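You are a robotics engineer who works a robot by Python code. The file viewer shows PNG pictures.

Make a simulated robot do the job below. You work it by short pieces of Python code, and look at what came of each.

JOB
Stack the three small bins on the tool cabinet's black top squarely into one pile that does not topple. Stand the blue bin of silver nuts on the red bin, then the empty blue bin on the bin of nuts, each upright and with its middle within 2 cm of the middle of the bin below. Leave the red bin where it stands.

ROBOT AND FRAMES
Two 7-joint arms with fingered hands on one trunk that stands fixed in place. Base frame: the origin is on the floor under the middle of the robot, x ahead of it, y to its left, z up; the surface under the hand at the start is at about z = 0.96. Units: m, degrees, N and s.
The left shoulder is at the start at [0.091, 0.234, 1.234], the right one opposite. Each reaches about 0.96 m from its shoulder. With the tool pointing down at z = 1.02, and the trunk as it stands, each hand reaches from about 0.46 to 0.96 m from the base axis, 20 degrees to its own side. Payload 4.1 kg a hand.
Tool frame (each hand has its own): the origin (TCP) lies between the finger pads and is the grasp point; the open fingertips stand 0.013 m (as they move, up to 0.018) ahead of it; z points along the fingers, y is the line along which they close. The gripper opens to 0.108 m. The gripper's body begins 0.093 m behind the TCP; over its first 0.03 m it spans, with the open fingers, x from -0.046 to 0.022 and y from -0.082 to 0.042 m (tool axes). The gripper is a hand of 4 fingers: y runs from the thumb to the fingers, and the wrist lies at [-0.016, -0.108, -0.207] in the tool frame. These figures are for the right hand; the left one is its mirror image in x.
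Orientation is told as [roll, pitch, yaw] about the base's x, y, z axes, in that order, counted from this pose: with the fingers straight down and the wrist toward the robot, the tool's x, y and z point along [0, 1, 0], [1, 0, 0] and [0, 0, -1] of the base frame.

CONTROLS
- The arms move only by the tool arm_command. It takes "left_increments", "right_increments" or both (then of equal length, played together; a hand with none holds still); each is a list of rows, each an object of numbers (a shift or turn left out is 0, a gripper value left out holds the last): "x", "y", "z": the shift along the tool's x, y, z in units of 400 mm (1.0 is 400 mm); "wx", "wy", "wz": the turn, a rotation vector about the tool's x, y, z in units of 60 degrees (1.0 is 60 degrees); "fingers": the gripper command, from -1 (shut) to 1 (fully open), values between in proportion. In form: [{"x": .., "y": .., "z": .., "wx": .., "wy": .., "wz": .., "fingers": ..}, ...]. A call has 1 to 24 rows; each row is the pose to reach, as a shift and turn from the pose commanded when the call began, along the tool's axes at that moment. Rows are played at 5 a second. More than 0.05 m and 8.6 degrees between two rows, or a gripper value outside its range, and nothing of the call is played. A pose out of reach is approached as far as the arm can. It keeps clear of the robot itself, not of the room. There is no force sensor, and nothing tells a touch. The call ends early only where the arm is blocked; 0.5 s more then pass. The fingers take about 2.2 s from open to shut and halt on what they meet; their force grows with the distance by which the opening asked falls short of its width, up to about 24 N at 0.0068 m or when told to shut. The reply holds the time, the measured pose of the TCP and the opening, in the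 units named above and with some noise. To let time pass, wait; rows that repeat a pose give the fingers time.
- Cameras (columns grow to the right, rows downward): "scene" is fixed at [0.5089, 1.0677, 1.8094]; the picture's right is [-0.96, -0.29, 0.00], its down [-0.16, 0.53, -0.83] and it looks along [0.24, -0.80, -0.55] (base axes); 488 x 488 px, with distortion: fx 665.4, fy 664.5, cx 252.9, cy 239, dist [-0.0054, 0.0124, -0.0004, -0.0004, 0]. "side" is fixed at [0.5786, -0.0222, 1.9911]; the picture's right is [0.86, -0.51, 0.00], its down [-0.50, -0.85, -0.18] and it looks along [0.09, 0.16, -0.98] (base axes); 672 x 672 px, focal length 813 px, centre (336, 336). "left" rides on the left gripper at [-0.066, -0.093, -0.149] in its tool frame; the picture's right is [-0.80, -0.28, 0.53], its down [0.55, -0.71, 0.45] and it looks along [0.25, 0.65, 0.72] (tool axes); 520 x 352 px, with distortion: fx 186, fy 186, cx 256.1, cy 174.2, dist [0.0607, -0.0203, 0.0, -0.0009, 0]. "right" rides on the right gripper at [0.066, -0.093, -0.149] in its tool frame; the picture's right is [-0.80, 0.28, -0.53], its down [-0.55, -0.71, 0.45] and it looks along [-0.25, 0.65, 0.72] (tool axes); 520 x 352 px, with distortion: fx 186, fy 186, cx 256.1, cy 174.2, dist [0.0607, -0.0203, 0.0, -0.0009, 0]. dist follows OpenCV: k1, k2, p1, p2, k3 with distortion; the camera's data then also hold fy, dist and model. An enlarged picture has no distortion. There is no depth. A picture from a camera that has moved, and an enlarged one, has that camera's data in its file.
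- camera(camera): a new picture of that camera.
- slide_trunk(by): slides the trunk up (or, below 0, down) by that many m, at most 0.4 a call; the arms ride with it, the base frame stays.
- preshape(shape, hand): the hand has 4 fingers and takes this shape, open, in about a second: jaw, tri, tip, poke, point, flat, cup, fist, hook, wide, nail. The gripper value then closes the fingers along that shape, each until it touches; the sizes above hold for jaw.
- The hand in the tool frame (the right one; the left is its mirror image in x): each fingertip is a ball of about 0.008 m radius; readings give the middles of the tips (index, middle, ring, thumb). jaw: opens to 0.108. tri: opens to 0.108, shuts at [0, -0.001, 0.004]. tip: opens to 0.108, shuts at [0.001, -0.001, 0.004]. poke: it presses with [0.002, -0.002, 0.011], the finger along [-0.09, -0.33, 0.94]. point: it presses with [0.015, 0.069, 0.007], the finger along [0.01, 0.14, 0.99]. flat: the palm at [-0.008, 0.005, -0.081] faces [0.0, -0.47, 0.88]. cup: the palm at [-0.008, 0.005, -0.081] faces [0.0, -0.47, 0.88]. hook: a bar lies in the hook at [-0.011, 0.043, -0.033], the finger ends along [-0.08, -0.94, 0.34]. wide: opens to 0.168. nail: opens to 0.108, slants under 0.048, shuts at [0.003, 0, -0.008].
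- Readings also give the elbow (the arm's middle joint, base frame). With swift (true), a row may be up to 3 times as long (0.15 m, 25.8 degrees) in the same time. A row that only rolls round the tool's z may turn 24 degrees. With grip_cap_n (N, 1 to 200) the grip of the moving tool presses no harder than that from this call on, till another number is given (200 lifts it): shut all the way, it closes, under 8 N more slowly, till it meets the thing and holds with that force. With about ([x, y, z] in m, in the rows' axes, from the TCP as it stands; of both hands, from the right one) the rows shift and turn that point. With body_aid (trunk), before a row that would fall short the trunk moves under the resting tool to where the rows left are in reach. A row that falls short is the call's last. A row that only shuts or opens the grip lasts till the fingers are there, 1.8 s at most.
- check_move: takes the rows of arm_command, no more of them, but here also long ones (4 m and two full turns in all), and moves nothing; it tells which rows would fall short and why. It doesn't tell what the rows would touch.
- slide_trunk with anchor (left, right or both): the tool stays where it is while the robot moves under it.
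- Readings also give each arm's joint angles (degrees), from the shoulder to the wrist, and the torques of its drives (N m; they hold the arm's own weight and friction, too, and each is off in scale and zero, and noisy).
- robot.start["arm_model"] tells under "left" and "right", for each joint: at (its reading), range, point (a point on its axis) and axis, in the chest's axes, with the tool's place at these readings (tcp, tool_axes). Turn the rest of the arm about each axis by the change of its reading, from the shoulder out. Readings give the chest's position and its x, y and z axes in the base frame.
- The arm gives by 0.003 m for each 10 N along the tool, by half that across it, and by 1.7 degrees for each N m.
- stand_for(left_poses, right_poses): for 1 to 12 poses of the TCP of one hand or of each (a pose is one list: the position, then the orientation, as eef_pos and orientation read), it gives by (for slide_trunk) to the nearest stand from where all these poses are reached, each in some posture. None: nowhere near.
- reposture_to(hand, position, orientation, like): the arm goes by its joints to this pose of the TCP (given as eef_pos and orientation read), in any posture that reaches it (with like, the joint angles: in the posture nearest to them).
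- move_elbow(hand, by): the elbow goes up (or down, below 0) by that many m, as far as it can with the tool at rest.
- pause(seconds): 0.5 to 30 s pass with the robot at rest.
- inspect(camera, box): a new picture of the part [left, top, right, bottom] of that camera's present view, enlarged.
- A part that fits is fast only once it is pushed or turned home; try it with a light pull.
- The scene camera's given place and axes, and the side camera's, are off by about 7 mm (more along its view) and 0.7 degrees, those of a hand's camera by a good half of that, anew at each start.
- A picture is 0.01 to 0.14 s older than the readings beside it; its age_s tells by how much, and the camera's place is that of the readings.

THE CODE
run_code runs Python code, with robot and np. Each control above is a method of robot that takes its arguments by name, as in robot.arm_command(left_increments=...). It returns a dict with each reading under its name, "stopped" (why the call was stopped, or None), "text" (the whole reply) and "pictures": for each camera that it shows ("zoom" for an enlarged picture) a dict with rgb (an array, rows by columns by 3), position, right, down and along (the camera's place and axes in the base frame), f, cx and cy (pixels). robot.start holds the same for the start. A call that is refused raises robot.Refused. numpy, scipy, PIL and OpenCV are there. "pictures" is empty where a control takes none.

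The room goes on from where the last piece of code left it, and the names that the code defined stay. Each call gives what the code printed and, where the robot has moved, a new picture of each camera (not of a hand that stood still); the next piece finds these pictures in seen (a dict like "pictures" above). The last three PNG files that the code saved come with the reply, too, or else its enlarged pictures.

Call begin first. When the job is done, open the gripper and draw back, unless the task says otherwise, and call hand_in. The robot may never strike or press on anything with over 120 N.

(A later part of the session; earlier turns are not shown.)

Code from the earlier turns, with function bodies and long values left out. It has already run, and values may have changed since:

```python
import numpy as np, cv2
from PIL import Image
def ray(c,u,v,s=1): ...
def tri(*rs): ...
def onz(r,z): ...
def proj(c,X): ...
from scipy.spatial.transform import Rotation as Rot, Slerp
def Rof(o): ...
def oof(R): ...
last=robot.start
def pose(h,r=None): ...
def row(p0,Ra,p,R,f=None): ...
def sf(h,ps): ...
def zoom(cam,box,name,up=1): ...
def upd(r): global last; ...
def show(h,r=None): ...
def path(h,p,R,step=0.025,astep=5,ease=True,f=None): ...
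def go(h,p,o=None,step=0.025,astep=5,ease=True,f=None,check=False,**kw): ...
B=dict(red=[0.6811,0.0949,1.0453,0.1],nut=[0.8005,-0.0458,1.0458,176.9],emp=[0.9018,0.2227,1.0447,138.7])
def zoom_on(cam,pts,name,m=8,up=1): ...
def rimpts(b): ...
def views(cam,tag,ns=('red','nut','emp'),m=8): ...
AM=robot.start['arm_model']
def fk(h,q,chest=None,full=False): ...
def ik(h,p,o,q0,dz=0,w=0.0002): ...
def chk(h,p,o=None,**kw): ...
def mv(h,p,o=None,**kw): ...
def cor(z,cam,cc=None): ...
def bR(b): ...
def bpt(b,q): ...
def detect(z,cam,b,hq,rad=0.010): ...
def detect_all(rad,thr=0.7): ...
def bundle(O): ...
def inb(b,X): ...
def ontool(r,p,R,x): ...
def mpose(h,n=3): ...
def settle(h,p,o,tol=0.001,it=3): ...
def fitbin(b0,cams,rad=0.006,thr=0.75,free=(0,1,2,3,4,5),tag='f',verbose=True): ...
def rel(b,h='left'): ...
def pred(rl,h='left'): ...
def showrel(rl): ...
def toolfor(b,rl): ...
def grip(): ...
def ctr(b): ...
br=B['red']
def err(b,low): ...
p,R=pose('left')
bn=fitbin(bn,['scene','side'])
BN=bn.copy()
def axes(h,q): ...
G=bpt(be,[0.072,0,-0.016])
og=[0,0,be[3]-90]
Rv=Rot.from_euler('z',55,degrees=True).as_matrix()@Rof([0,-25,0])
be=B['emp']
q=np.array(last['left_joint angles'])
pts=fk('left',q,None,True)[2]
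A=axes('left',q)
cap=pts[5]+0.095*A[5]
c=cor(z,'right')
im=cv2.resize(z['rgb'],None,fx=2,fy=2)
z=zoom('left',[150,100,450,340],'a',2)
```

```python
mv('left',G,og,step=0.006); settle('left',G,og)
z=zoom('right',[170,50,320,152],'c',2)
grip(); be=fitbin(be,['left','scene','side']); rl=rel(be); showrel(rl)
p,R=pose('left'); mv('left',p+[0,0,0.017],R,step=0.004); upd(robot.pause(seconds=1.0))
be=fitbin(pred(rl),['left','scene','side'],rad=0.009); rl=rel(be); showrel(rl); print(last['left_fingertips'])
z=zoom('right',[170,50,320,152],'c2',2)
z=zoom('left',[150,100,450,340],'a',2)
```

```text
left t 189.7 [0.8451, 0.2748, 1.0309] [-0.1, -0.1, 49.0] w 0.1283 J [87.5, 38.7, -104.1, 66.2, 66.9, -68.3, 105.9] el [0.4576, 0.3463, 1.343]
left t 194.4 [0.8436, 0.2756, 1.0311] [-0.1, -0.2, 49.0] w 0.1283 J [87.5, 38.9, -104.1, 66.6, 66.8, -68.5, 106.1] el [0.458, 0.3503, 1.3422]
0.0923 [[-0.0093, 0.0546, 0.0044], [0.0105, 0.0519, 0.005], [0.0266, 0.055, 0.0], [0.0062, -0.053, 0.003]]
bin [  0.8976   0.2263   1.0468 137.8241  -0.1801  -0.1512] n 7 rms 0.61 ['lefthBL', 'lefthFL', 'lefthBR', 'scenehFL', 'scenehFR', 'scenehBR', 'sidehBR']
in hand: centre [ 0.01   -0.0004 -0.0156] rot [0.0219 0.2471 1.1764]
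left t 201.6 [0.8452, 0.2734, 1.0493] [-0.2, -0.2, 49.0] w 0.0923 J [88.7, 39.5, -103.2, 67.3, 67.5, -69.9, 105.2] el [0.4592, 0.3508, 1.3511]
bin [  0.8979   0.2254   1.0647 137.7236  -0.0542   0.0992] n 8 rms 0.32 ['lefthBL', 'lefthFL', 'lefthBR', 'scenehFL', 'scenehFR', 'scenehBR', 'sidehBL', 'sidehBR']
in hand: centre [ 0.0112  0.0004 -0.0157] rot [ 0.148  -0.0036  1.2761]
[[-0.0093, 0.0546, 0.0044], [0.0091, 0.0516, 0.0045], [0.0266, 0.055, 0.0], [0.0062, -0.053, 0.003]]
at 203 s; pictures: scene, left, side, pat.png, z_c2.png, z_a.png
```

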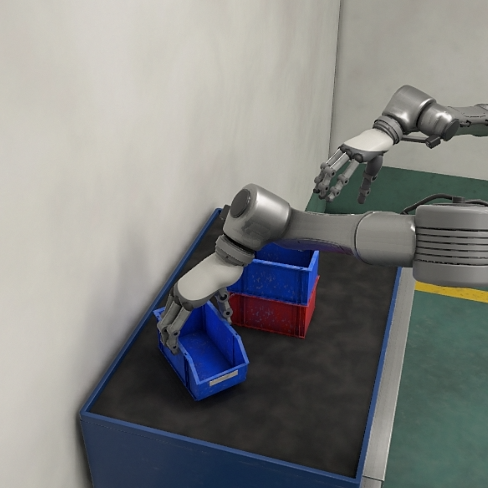

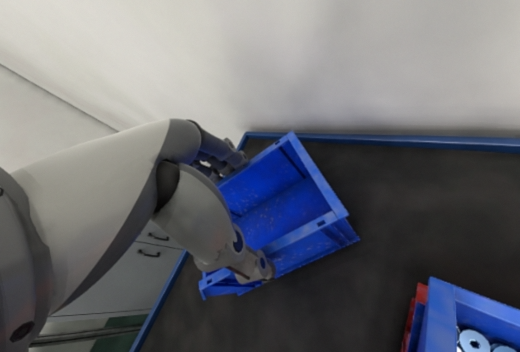

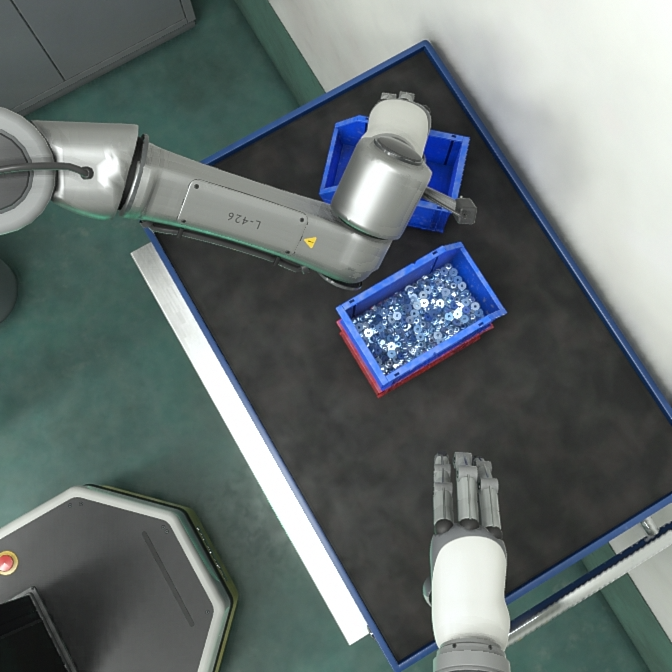

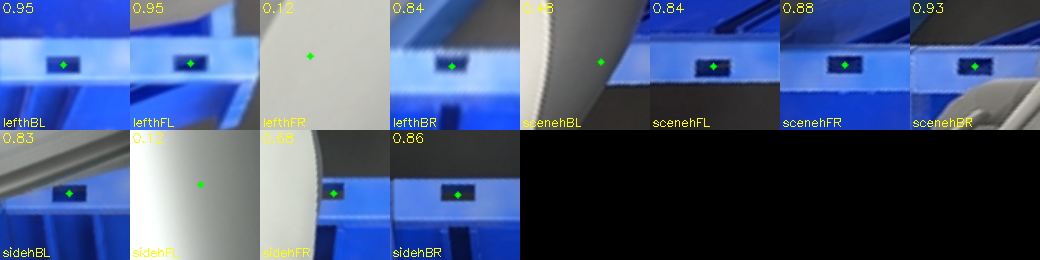

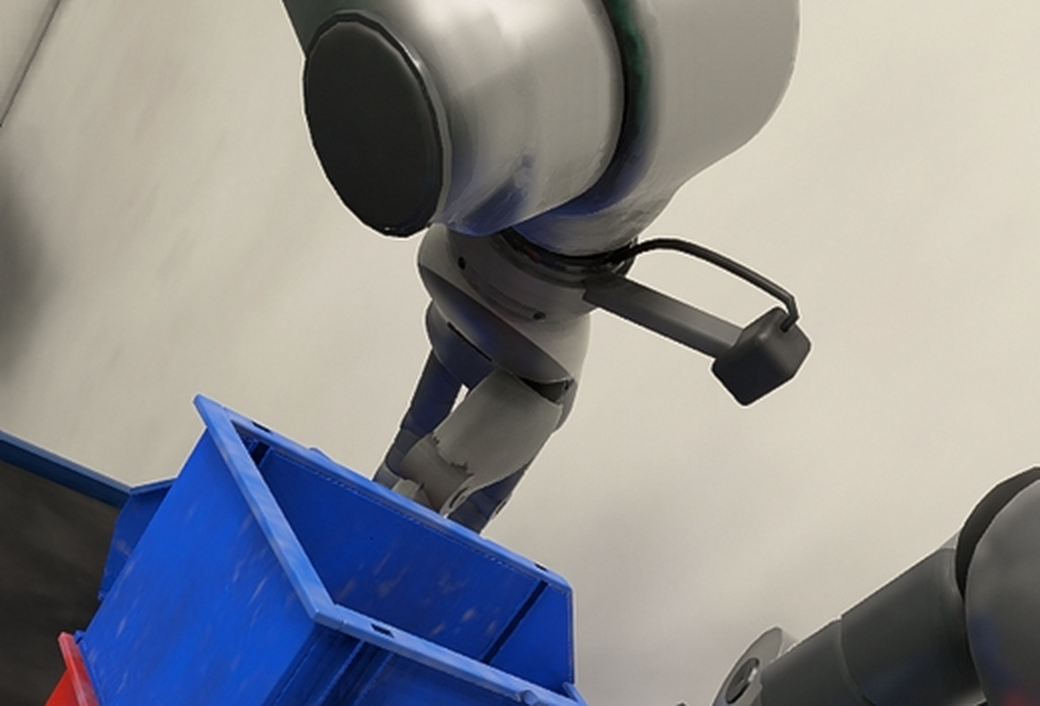

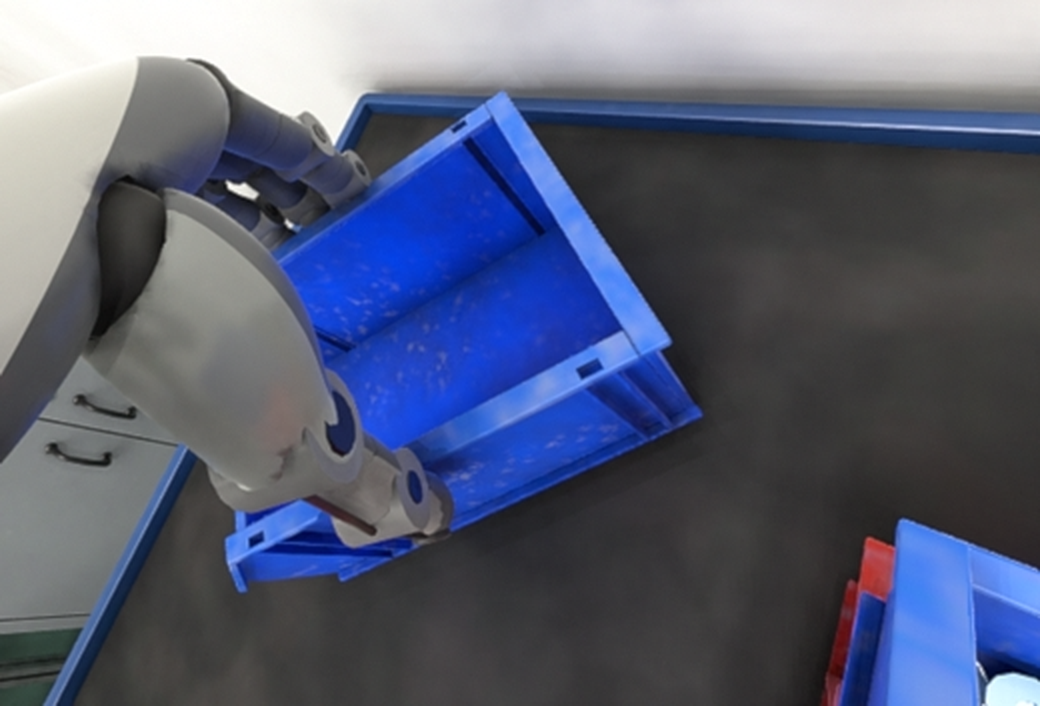

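```python
mv('right',[0.64,-0.15,1.17],Rv)
p,R=pose('left'); mv('left',[0.835,0.28,1.12],R,step=0.015)
mv('left',[0.76,0.29,1.225],R,step=0.018)
mv('left',[0.76,0.29,1.225],[0,0,-20],astep=5)
mv('left',[0.75,0.28,1.225],[0,0,-88],astep=5)
be=fitbin(pred(rl),['left','scene','side'],rad=0.009); rl=rel(be); showrel(rl)
bn=fitbin(BN,['scene','side','right']); print(err(bn,br))
```

```text
right t 204.1 [0.6389, -0.1508, 1.1695] [0.1, -25.1, 55.0] w 0.1077 J [44.2, 62.3, -34.2, 122.4, 74.1, -44.5, 7.6] el [0.3013, -0.5411, 1.217]
left t 206.2 [0.8339, 0.2802, 1.1198] [-0.2, -0.2, 49.0] w 0.0923 J [93.7, 44.4, -101.4, 72.9, 69.9, -74.3, 103.3] el [0.4455, 0.3701, 1.3972]
left t 209.2 [0.7591, 0.2918, 1.2242] [-0.1, -0.1, 49.0] w 0.0908 J [104.3, 57.6, -100.5, 93.4, 74.7, -83.3, 106.6] el [0.3951, 0.4218, 1.4707]
left t 214.9 [0.7609, 0.2893, 1.2264] [-0.5, 0.3, -20.2] w 0.0908 J [97.1, 69.2, -91.1, 93.7, 91.0, -48.8, 28.4] el [0.3499, 0.491, 1.4511]
left t 220.5 [0.7523, 0.2807, 1.2257] [0.2, 0.3, -87.9] w 0.0923 J [89.1, 53.6, -66.9, 55.3, 126.2, -86.4, -64.5] el [0.4198, 0.4266, 1.3981]
bin [ 0.6765  0.2787  1.2396  0.5379  0.859  -0.4447] n 9 rms 0.32 ['lefthBL', 'lefthFL', 'lefthBR', 'scenehBL', 'scenehFL', 'scenehFR', 'scenehBR', 'sidehBL', 'sidehBR']
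in hand: centre [ 0.0072  0.0015 -0.0146] rot [0.5537 0.2529 1.5597]
bin [ 0.6777  0.0993  1.1264  0.808   0.273  -0.0924] n 10 rms 0.3 ['scenehBL', 'scenehBR', 'sidehBL', 'sidehFL', 'sidehFR', 'sidehBR', 'righthBL', 'righthFL', 'righthFR', 'righthBR']
('foot corners in lower frame', [[0.0026, 0.0464, -0.0007], [0.0034, -0.0476, -0.0012], [0.1336, 0.0475, -0.0005], [0.1344, -0.0465, -0.0009]])
at 221 s; pictures: scene, right, left, side, z_f_side.png, z_f_right.png, pat.png
```

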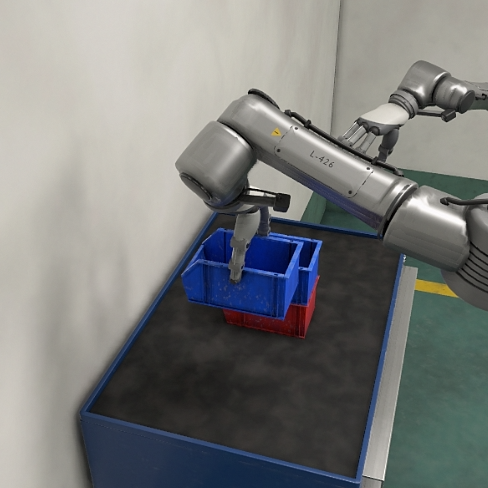

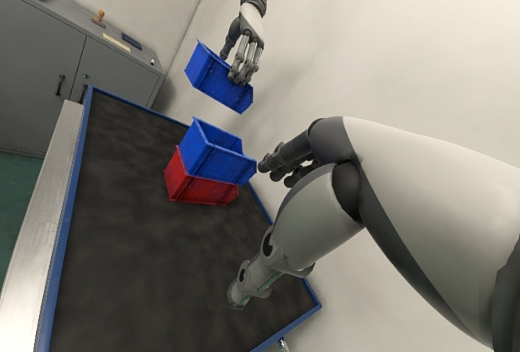

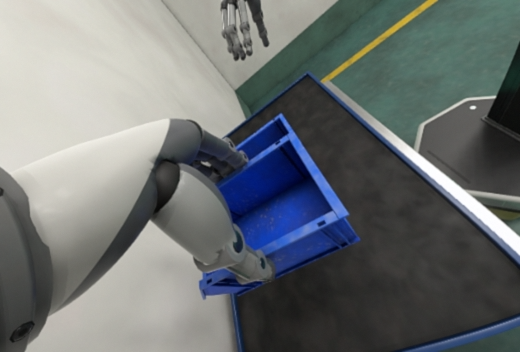

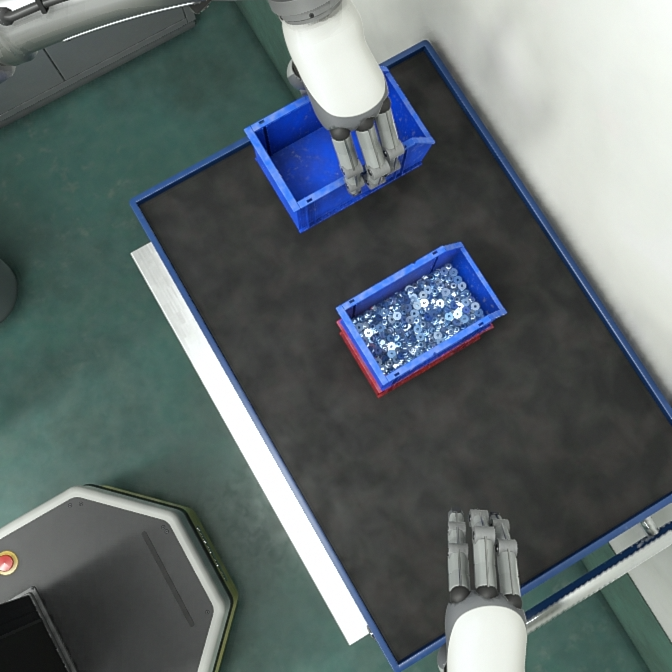

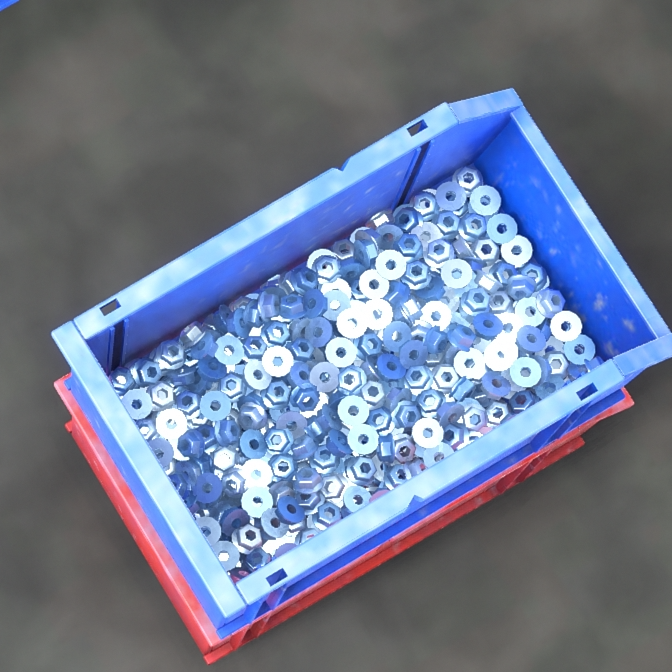

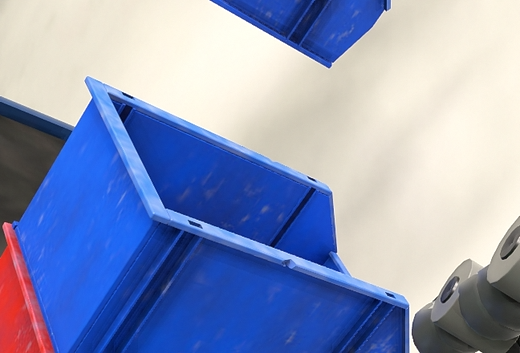

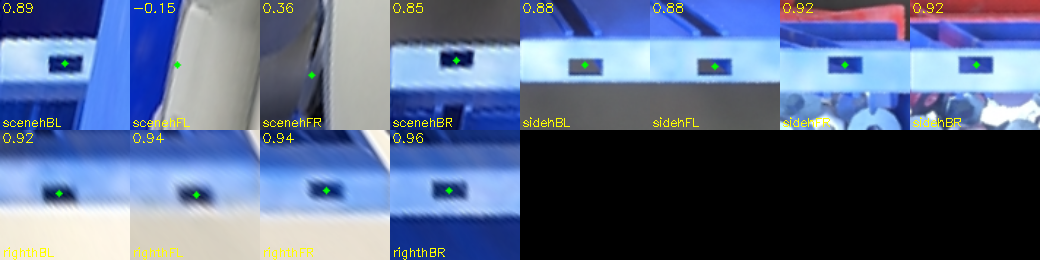

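```python
BN=np.array([0.6777,0.0994,1.1266,0.78,0,0]); H=0.0793
tgt=lambda d:[BN[0]-0.0005,BN[1],BN[2]+H+d,0.65,0,0]
p,R=toolfor(tgt(0.03),rl); mv('left',p,R,step=0.015)
upd(robot.pause(seconds=0.5)); be=fitbin(pred(rl),['left','scene','side'],rad=0.009); rl=rel(be); print(err(be,BN))
p,R=toolfor(tgt(0.008),rl); mv('left',p,R,step=0.005)
for i in range(3):
    upd(robot.pause(seconds=0.5))
    be=fitbin(pred(rl),['left','scene','side']); rl=rel(be); print(err(be,BN))
    p,R=toolfor(tgt(0.005),rl)
    if np.linalg.norm(p-pose('left')[0])<0.0012 and max(abs(be[3]-0.65),abs(be[4]),abs(be[5]))<0.45: break
    if i<2: go('left',p,R,step=0.003)
print(last['left_joint torques'])
st=np.vstack([rimpts(be),bpt(BN,[[0,.05,-.03],[0,-.05,-.03],[.16,.05,-.03],[.16,-.05,-.03]])])
z=zoom_on('right',st,'c',m=10,up=2); z=zoom_on('scene',st,'b',m=8,up=2)
```

```text
left t 225.7 [0.7521, 0.1008, 1.2206] [-0.4, -0.5, -87.9] w 0.0912 J [93.7, 43.1, -70.8, 63.0, 125.3, -74.1, -49.5] el [0.4483, 0.3567, 1.4009]
bin [0.677  0.0991 1.2358 0.7051 0.0274 0.084 ] n 9 rms 0.3 ['lefthBL', 'lefthFL', 'lefthBR', 'scenehBL', 'scenehFL', 'scenehFR', 'scenehBR', 'sidehBL', 'sidehBR']
('foot corners in lower frame', [[0.0032, 0.0467, 0.0292], [0.0031, -0.0473, 0.0291], [0.1342, 0.0466, 0.029], [0.1341, -0.0474, 0.0289]])
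left t 228.1 [0.7516, 0.1037, 1.1973] [-0.4, -0.5, -87.9] w 0.0902 J [91.7, 43.2, -70.8, 64.5, 124.3, -72.4, -49.8] el [0.4461, 0.3609, 1.39]
bin [ 0.6769  0.1009  1.2132  0.8204 -0.0363 -0.6307] n 9 rms 0.82 ['lefthBL', 'lefthFL', 'lefthBR', 'scenehBL', 'scenehFL', 'scenehFR', 'scenehBR', 'sidehBL', 'sidehBR']
('foot corners in lower frame', [[0.0041, 0.0484, 0.0066], [0.0042, -0.0456, 0.0067], [0.1351, 0.0485, 0.0081], [0.1352, -0.0455, 0.0081]])
left t 229.6 [0.752, 0.0985, 1.1947] [-0.7, -0.5, -88.1] w 0.0892 J [91.5, 42.6, -70.6, 63.6, 124.3, -72.9, -50.1] el [0.4481, 0.3596, 1.3903]
bin [ 0.6776  0.0986  1.2111  0.3753 -0.0542  0.1005] n 9 rms 0.21 ['lefthBL', 'lefthFL', 'lefthBR', 'scenehBL', 'scenehFL', 'scenehFR', 'scenehBR', 'sidehBL', 'sidehBR']
('foot corners in lower frame', [[0.0041, 0.0461, 0.0044], [0.0034, -0.0479, 0.0045], [0.1351, 0.0452, 0.0042], [0.1344, -0.0488, 0.0043]])
[26.75, 7.85, 8.58, 1.13, -0.07, 0.48, -0.25]
at 230 s; pictures: scene, left, side, pat.png, z_c.png, z_b.png
```

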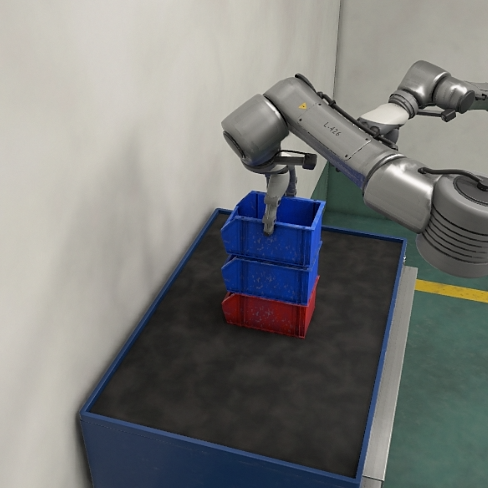

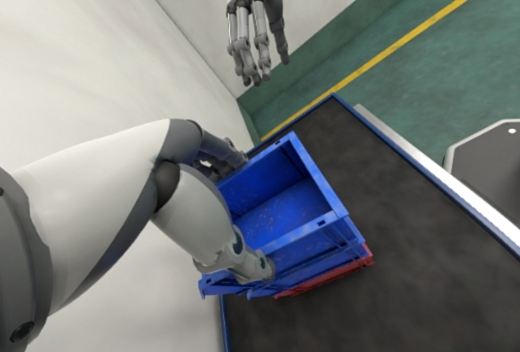

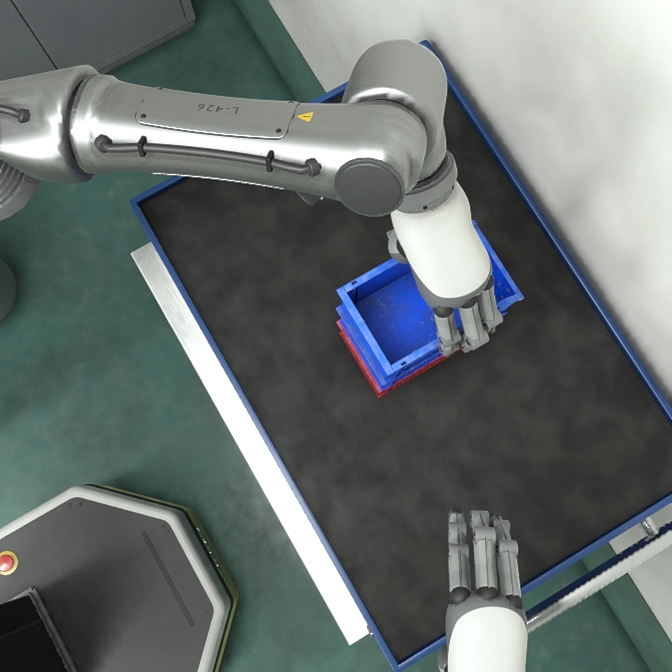

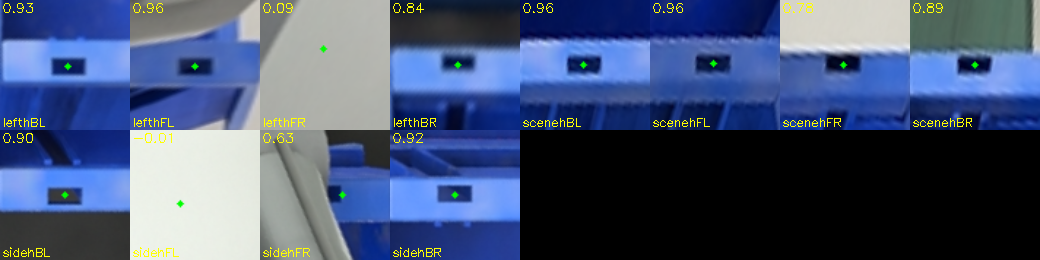

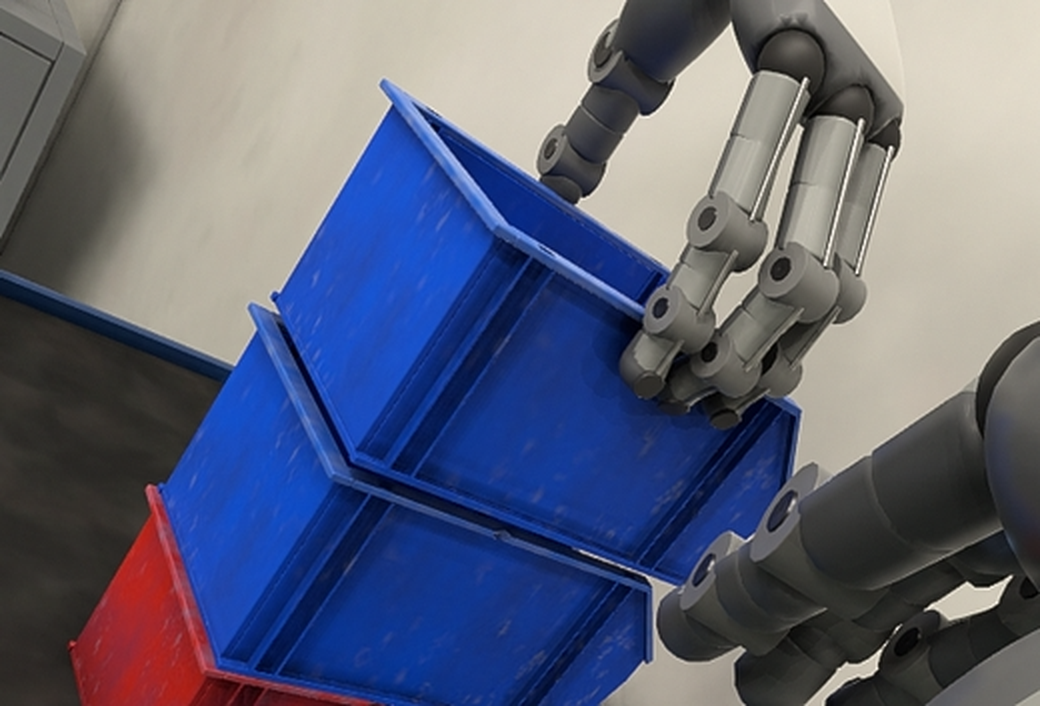

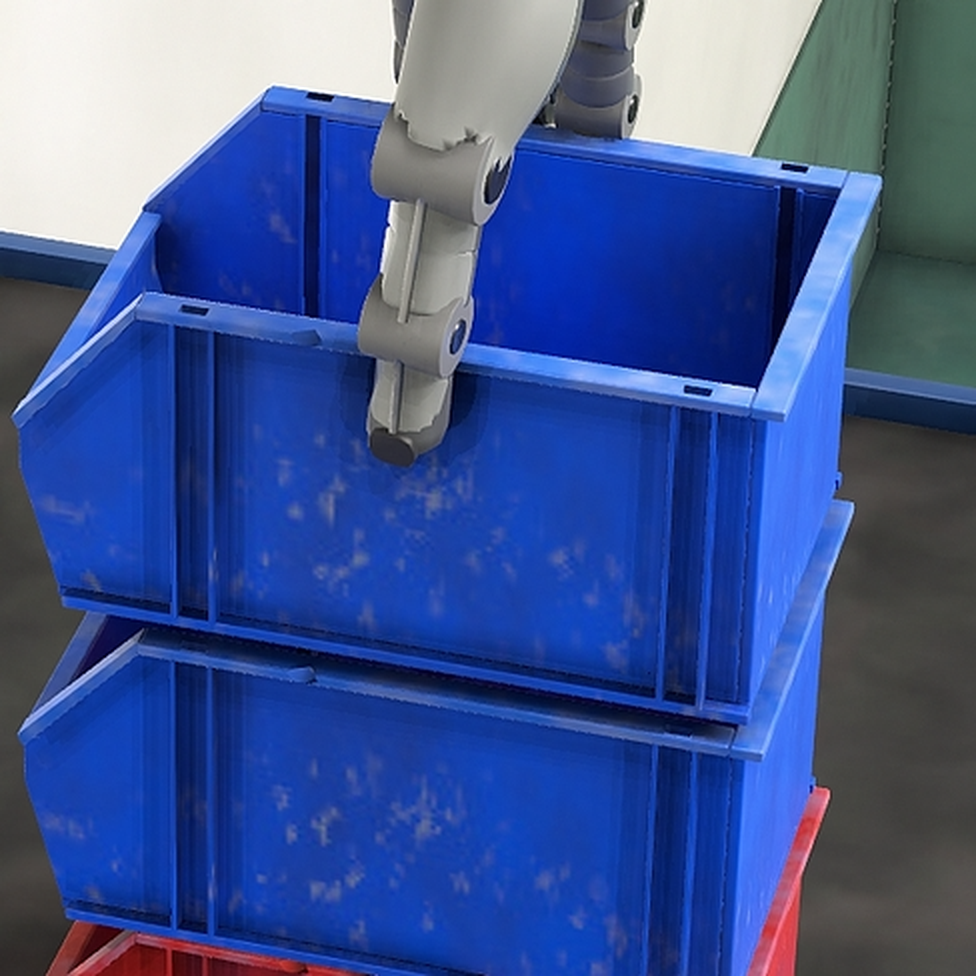

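```python
p,R=pose('left'); go('left',p+[-0.0005,0.001,-0.005],R,step=0.0015)
be=fitbin(pred(rl),['left','scene','side']); print(err(be,BN),last['left_joint torques'])
p,R=pose('left'); go('left',p-[0,0,0.0012],R,step=0.001)
be=fitbin(pred(rl),['left','scene','side']); print(err(be,BN),last['left_joint torques'])
z=zoom_on('right',st,'c',m=10,up=2); z=zoom_on('scene',st,'b',m=8,up=2)
```

```text
left t 231.8 [0.7499, 0.1013, 1.1905] [-0.6, -0.4, -88.0] w 0.0892 J [91.1, 43.0, -70.7, 64.6, 124.1, -72.3, -49.9] el [0.4485, 0.362, 1.3844]
bin [ 0.6759  0.0998  1.2064  0.5039 -0.0012 -0.2409] n 9 rms 0.43 ['lefthBL', 'lefthFL', 'lefthBR', 'scenehBL', 'scenehFL', 'scenehFR', 'scenehBR', 'sidehBL', 'sidehBR']
('foot corners in lower frame', [[0.0028, 0.0474, -0.0002], [0.0023, -0.0466, -0.0002], [0.1338, 0.0468, 0.0004], [0.1333, -0.0472, 0.0004]]) [26.19, 8.12, 8.3, 1.53, -0.09, 0.55, -0.21]
left t 232.7 [0.7502, 0.1013, 1.1902] [-0.6, -0.5, -88.0] w 0.0891 J [91.0, 42.9, -70.6, 64.3, 124.1, -72.4, -50.1] el [0.4493, 0.3648, 1.3861]
bin [ 0.6762  0.1     1.2064  0.4614 -0.0834 -0.2132] n 9 rms 0.39 ['lefthBL', 'lefthFL', 'lefthBR', 'scenehBL', 'scenehFL', 'scenehFR', 'scenehBR', 'sidehBL', 'sidehBR']
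('foot corners in lower frame', [[0.0031, 0.0475, -0.0002], [0.0025, -0.0465, -0.0001], [0.1341, 0.0468, 0.0003], [0.1335, -0.0472, 0.0004]]) [25.09, 7.25, 7.63, 1.08, -0.22, 0.4, -0.28]
at 233 s; pictures: scene, left, side, pat.png, z_c.png, z_b.png
```

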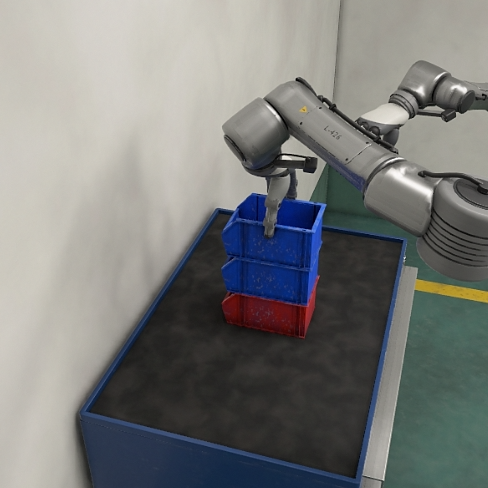

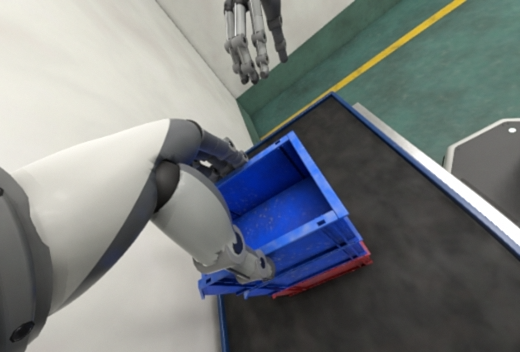

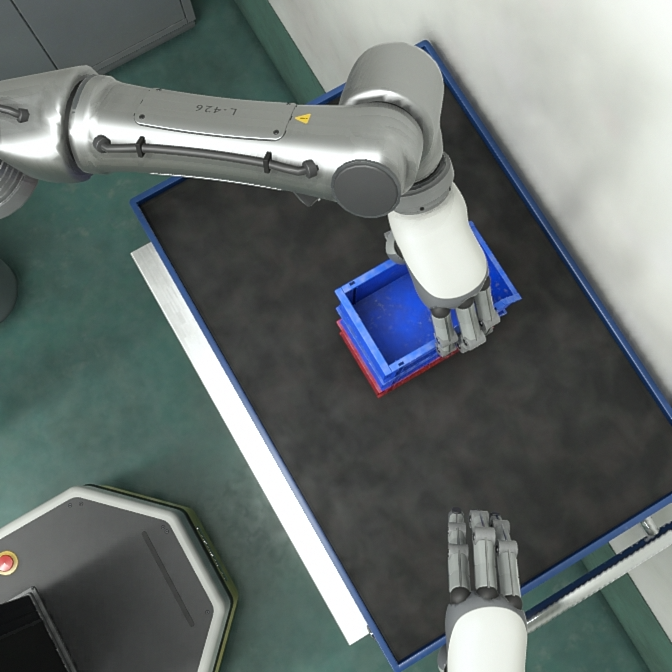

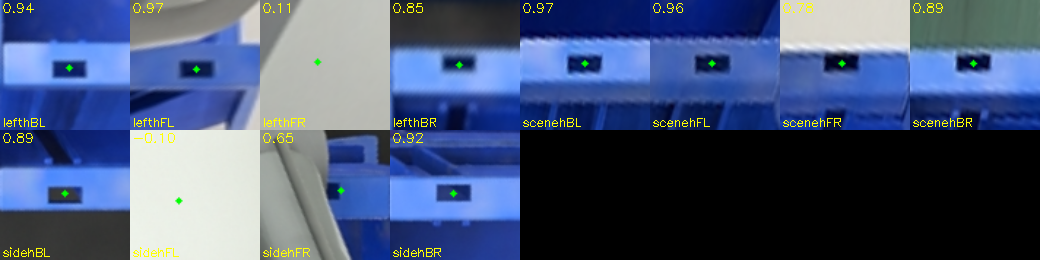

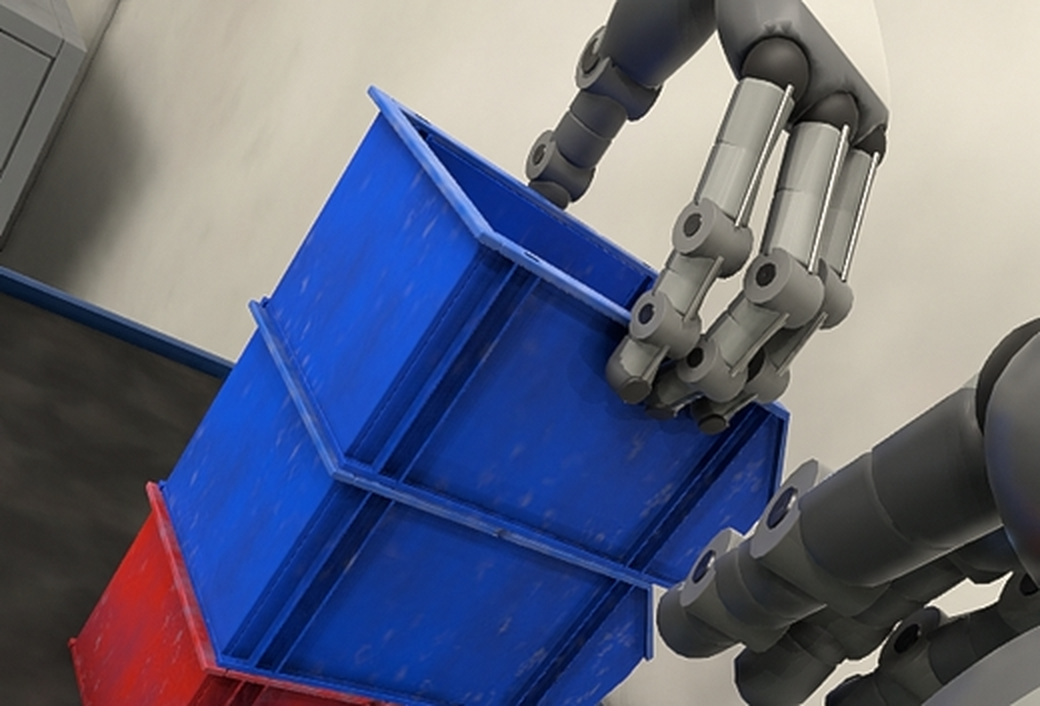

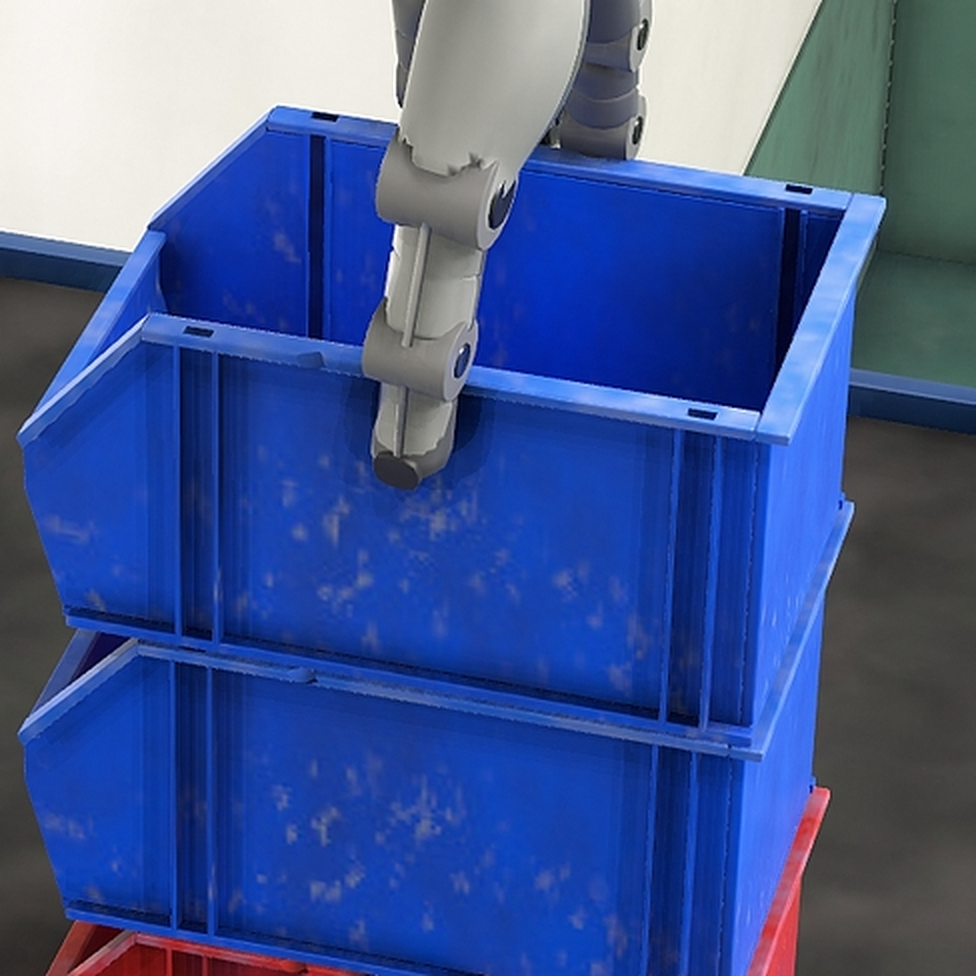

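```python
r=upd(robot.arm_command(left_increments=[dict(fingers=0.52)]*4)); upd(robot.pause(seconds=1)); print(last['left_grip_width'],last['left_fingertips'])
be=fitbin(be,['left','scene','side']); print(err(be,BN))
p,R=pose('left'); print(chk('left',p+[0,0,0.07],R))
z=zoom_on('right',st,'c',m=10,up=2); z=zoom('left',[150,100,450,340],'a',2)
```

```text
0.1281 [[-0.0074, 0.0707, -0.0012], [0.009, 0.0721, -0.0018], [0.0269, 0.0722, -0.0042], [0.0087, -0.0705, -0.0044]]
bin [ 0.6767  0.101   1.2064  0.1453 -0.1131 -0.1042] n 9 rms 0.31 ['lefthBL', 'lefthFL', 'lefthBR', 'scenehBL', 'scenehFL', 'scenehFR', 'scenehBR', 'sidehBL', 'sidehBR']
('foot corners in lower frame', [[0.0037, 0.0484, -0.0003], [0.0026, -0.0456, -0.0001], [0.1347, 0.0469, -0.0], [0.1336, -0.0471, 0.0002]])
True
at 236 s; pictures: scene, left, side, pat.png, z_c.png, z_a.png
```

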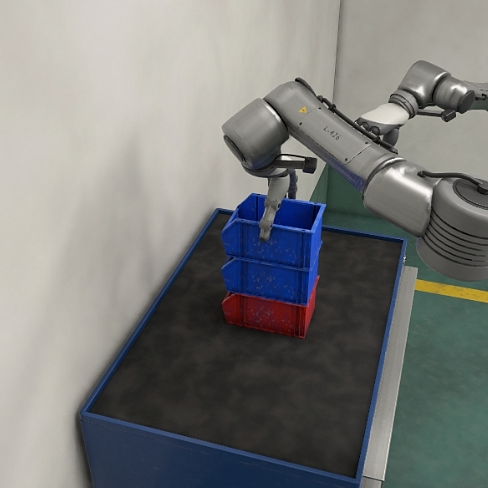

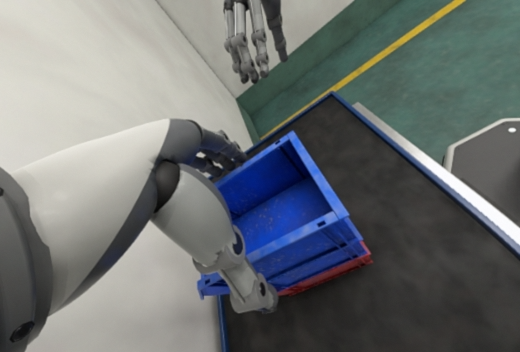

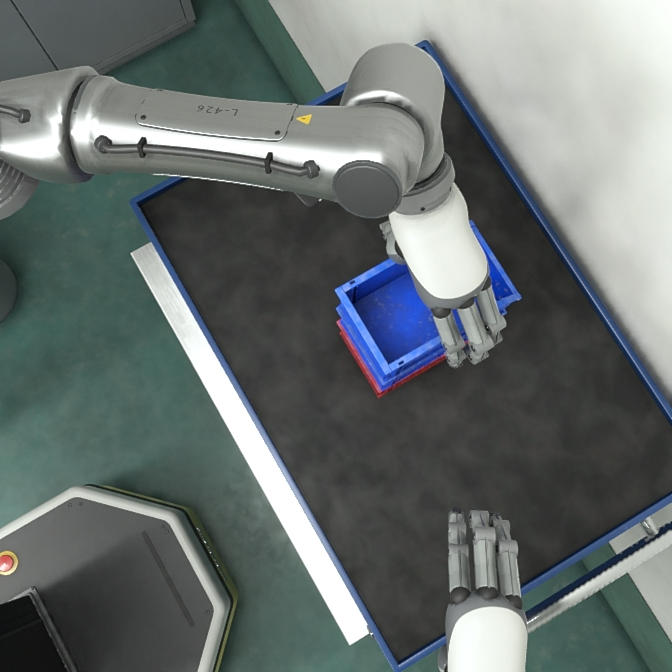

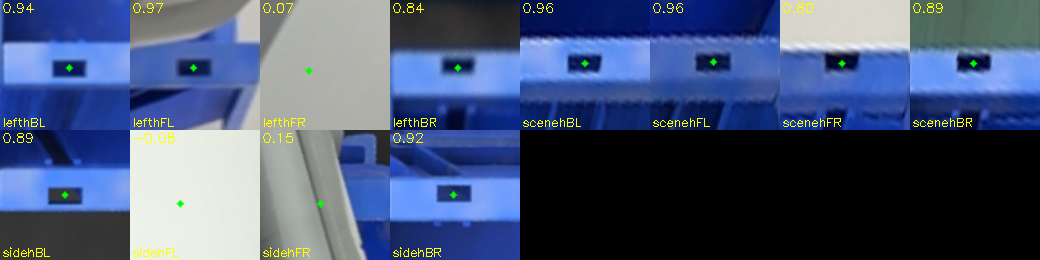

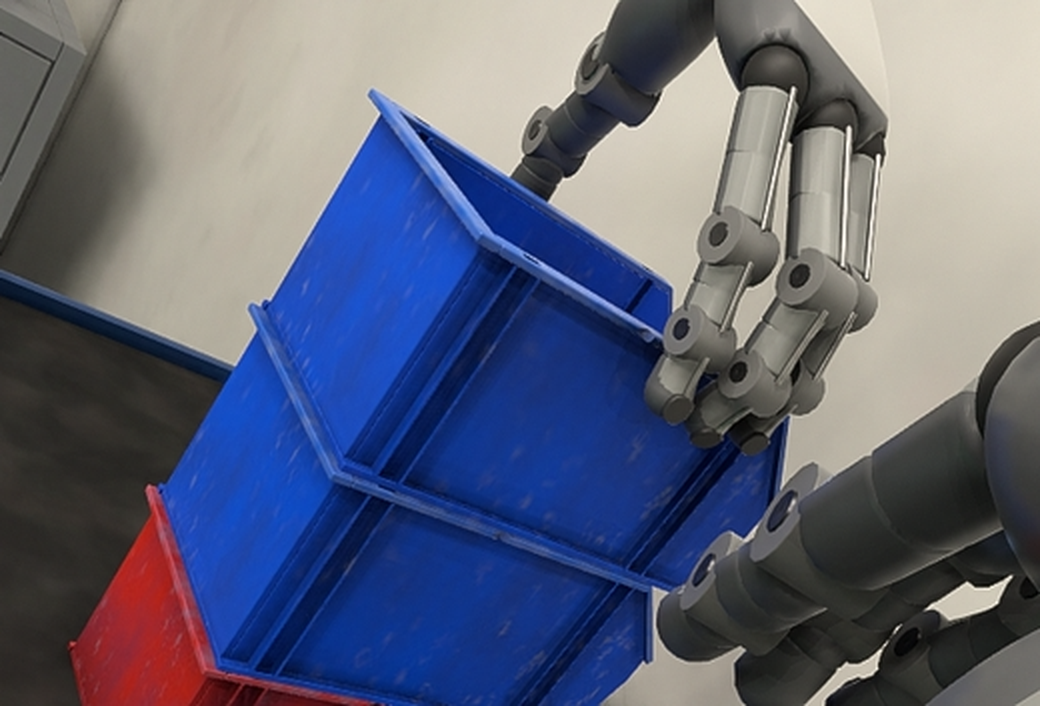

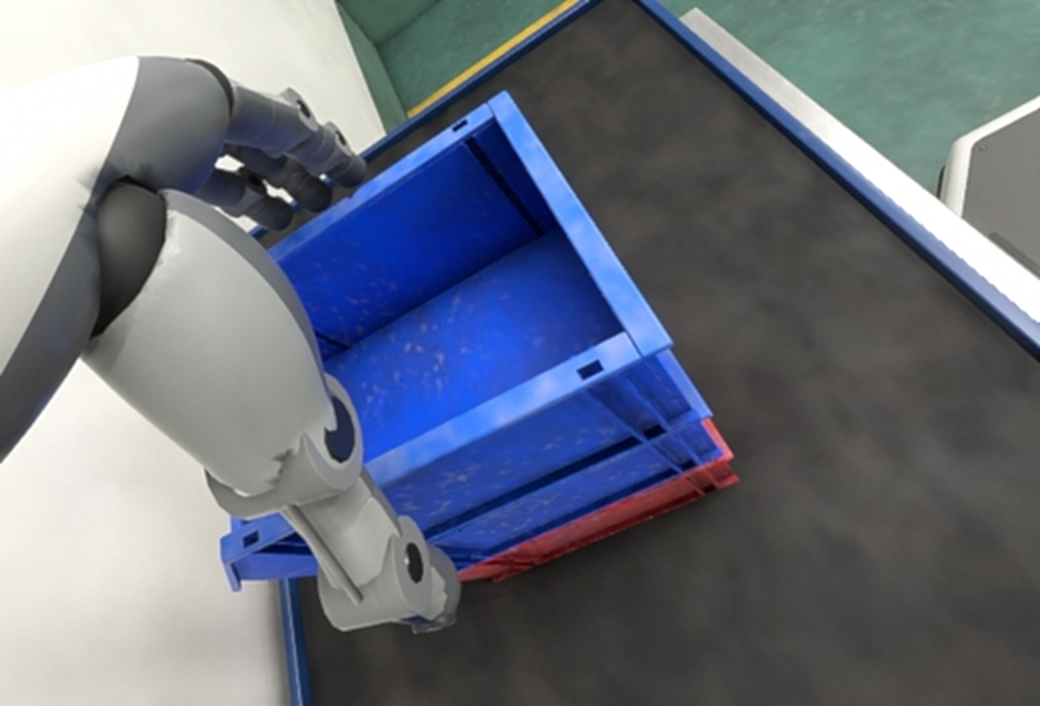

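```python
p,R=pose('left'); mv('left',p+[0,0,0.07],R,step=0.01)
mv('left',[0.60,0.36,1.32],[0,0,-60])
mv('right',[0.58,-0.27,1.25],[0,-10,35])
upd(robot.pause(seconds=8))
be=fitbin(be,['scene','side'])
print('middles: red',ctr(br),'nut',ctr(BN),'empty',ctr(be))
al=np.vstack([rimpts(be),bpt(br,[[0,.05,-.08],[0,-.05,-.08],[.166,.05,-.08],[.166,-.05,-.08]])])
z=zoom_on('scene',al,'b',m=10,up=2); c=cor(z,'scene'); im=cv2.resize(z['rgb'],None,fx=2,fy=2)
for b in (br,BN,be):
    for u in proj(c,bpt(b,[[0,.049,0],[0,-.049,0],[.137,.049,0],[.166,.048,-.033],[.004,.047,-.0793],[.155,.047,-.0793]])): cv2.circle(im,(int(u[0]*2+1),int(u[1]*2+1)),3,(255,255,0),-1)
z=zoom_on('right',al,'c',m=12,up=2); z=zoom_on('side',al,'d',m=40)
Image.fromarray(im).save('z_b.png')
```

```text
left t 238.3 [0.7508, 0.1006, 1.2589] [-0.6, -0.4, -88.0] w 0.1281 J [96.3, 42.2, -68.6, 59.3, 125.6, -78.8, -49.0] el [0.4474, 0.3435, 1.4174]
left t 243.2 [0.6005, 0.3618, 1.3189] [-0.1, -0.3, -60.1] w 0.1282 J [95.1, 89.5, -71.6, 99.6, 127.9, -70.1, -27.4] el [0.2342, 0.5646, 1.458]
right t 245.7 [0.5788, -0.2707, 1.2474] [-0.4, -10.0, 35.1] w 0.1077 J [48.5, 82.5, -26.8, 130.8, 81.5, -61.6, 28.1] el [0.2343, -0.5925, 1.3242]
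bin [ 0.6764  0.1007  1.2068  0.086  -0.2809  0.0725] n 7 rms 0.13 ['scenehBL', 'scenehFL', 'scenehFR', 'sidehBL', 'sidehFL', 'sidehFR', 'sidehBR']
middles: red [0.7618 0.1008 1.0473] nut [0.7607 0.1005 1.1266] empty [0.7594 0.1009 1.2067]
at 254 s; pictures: scene, right, left, side, z_c.png, z_d.png, z_b.png
```

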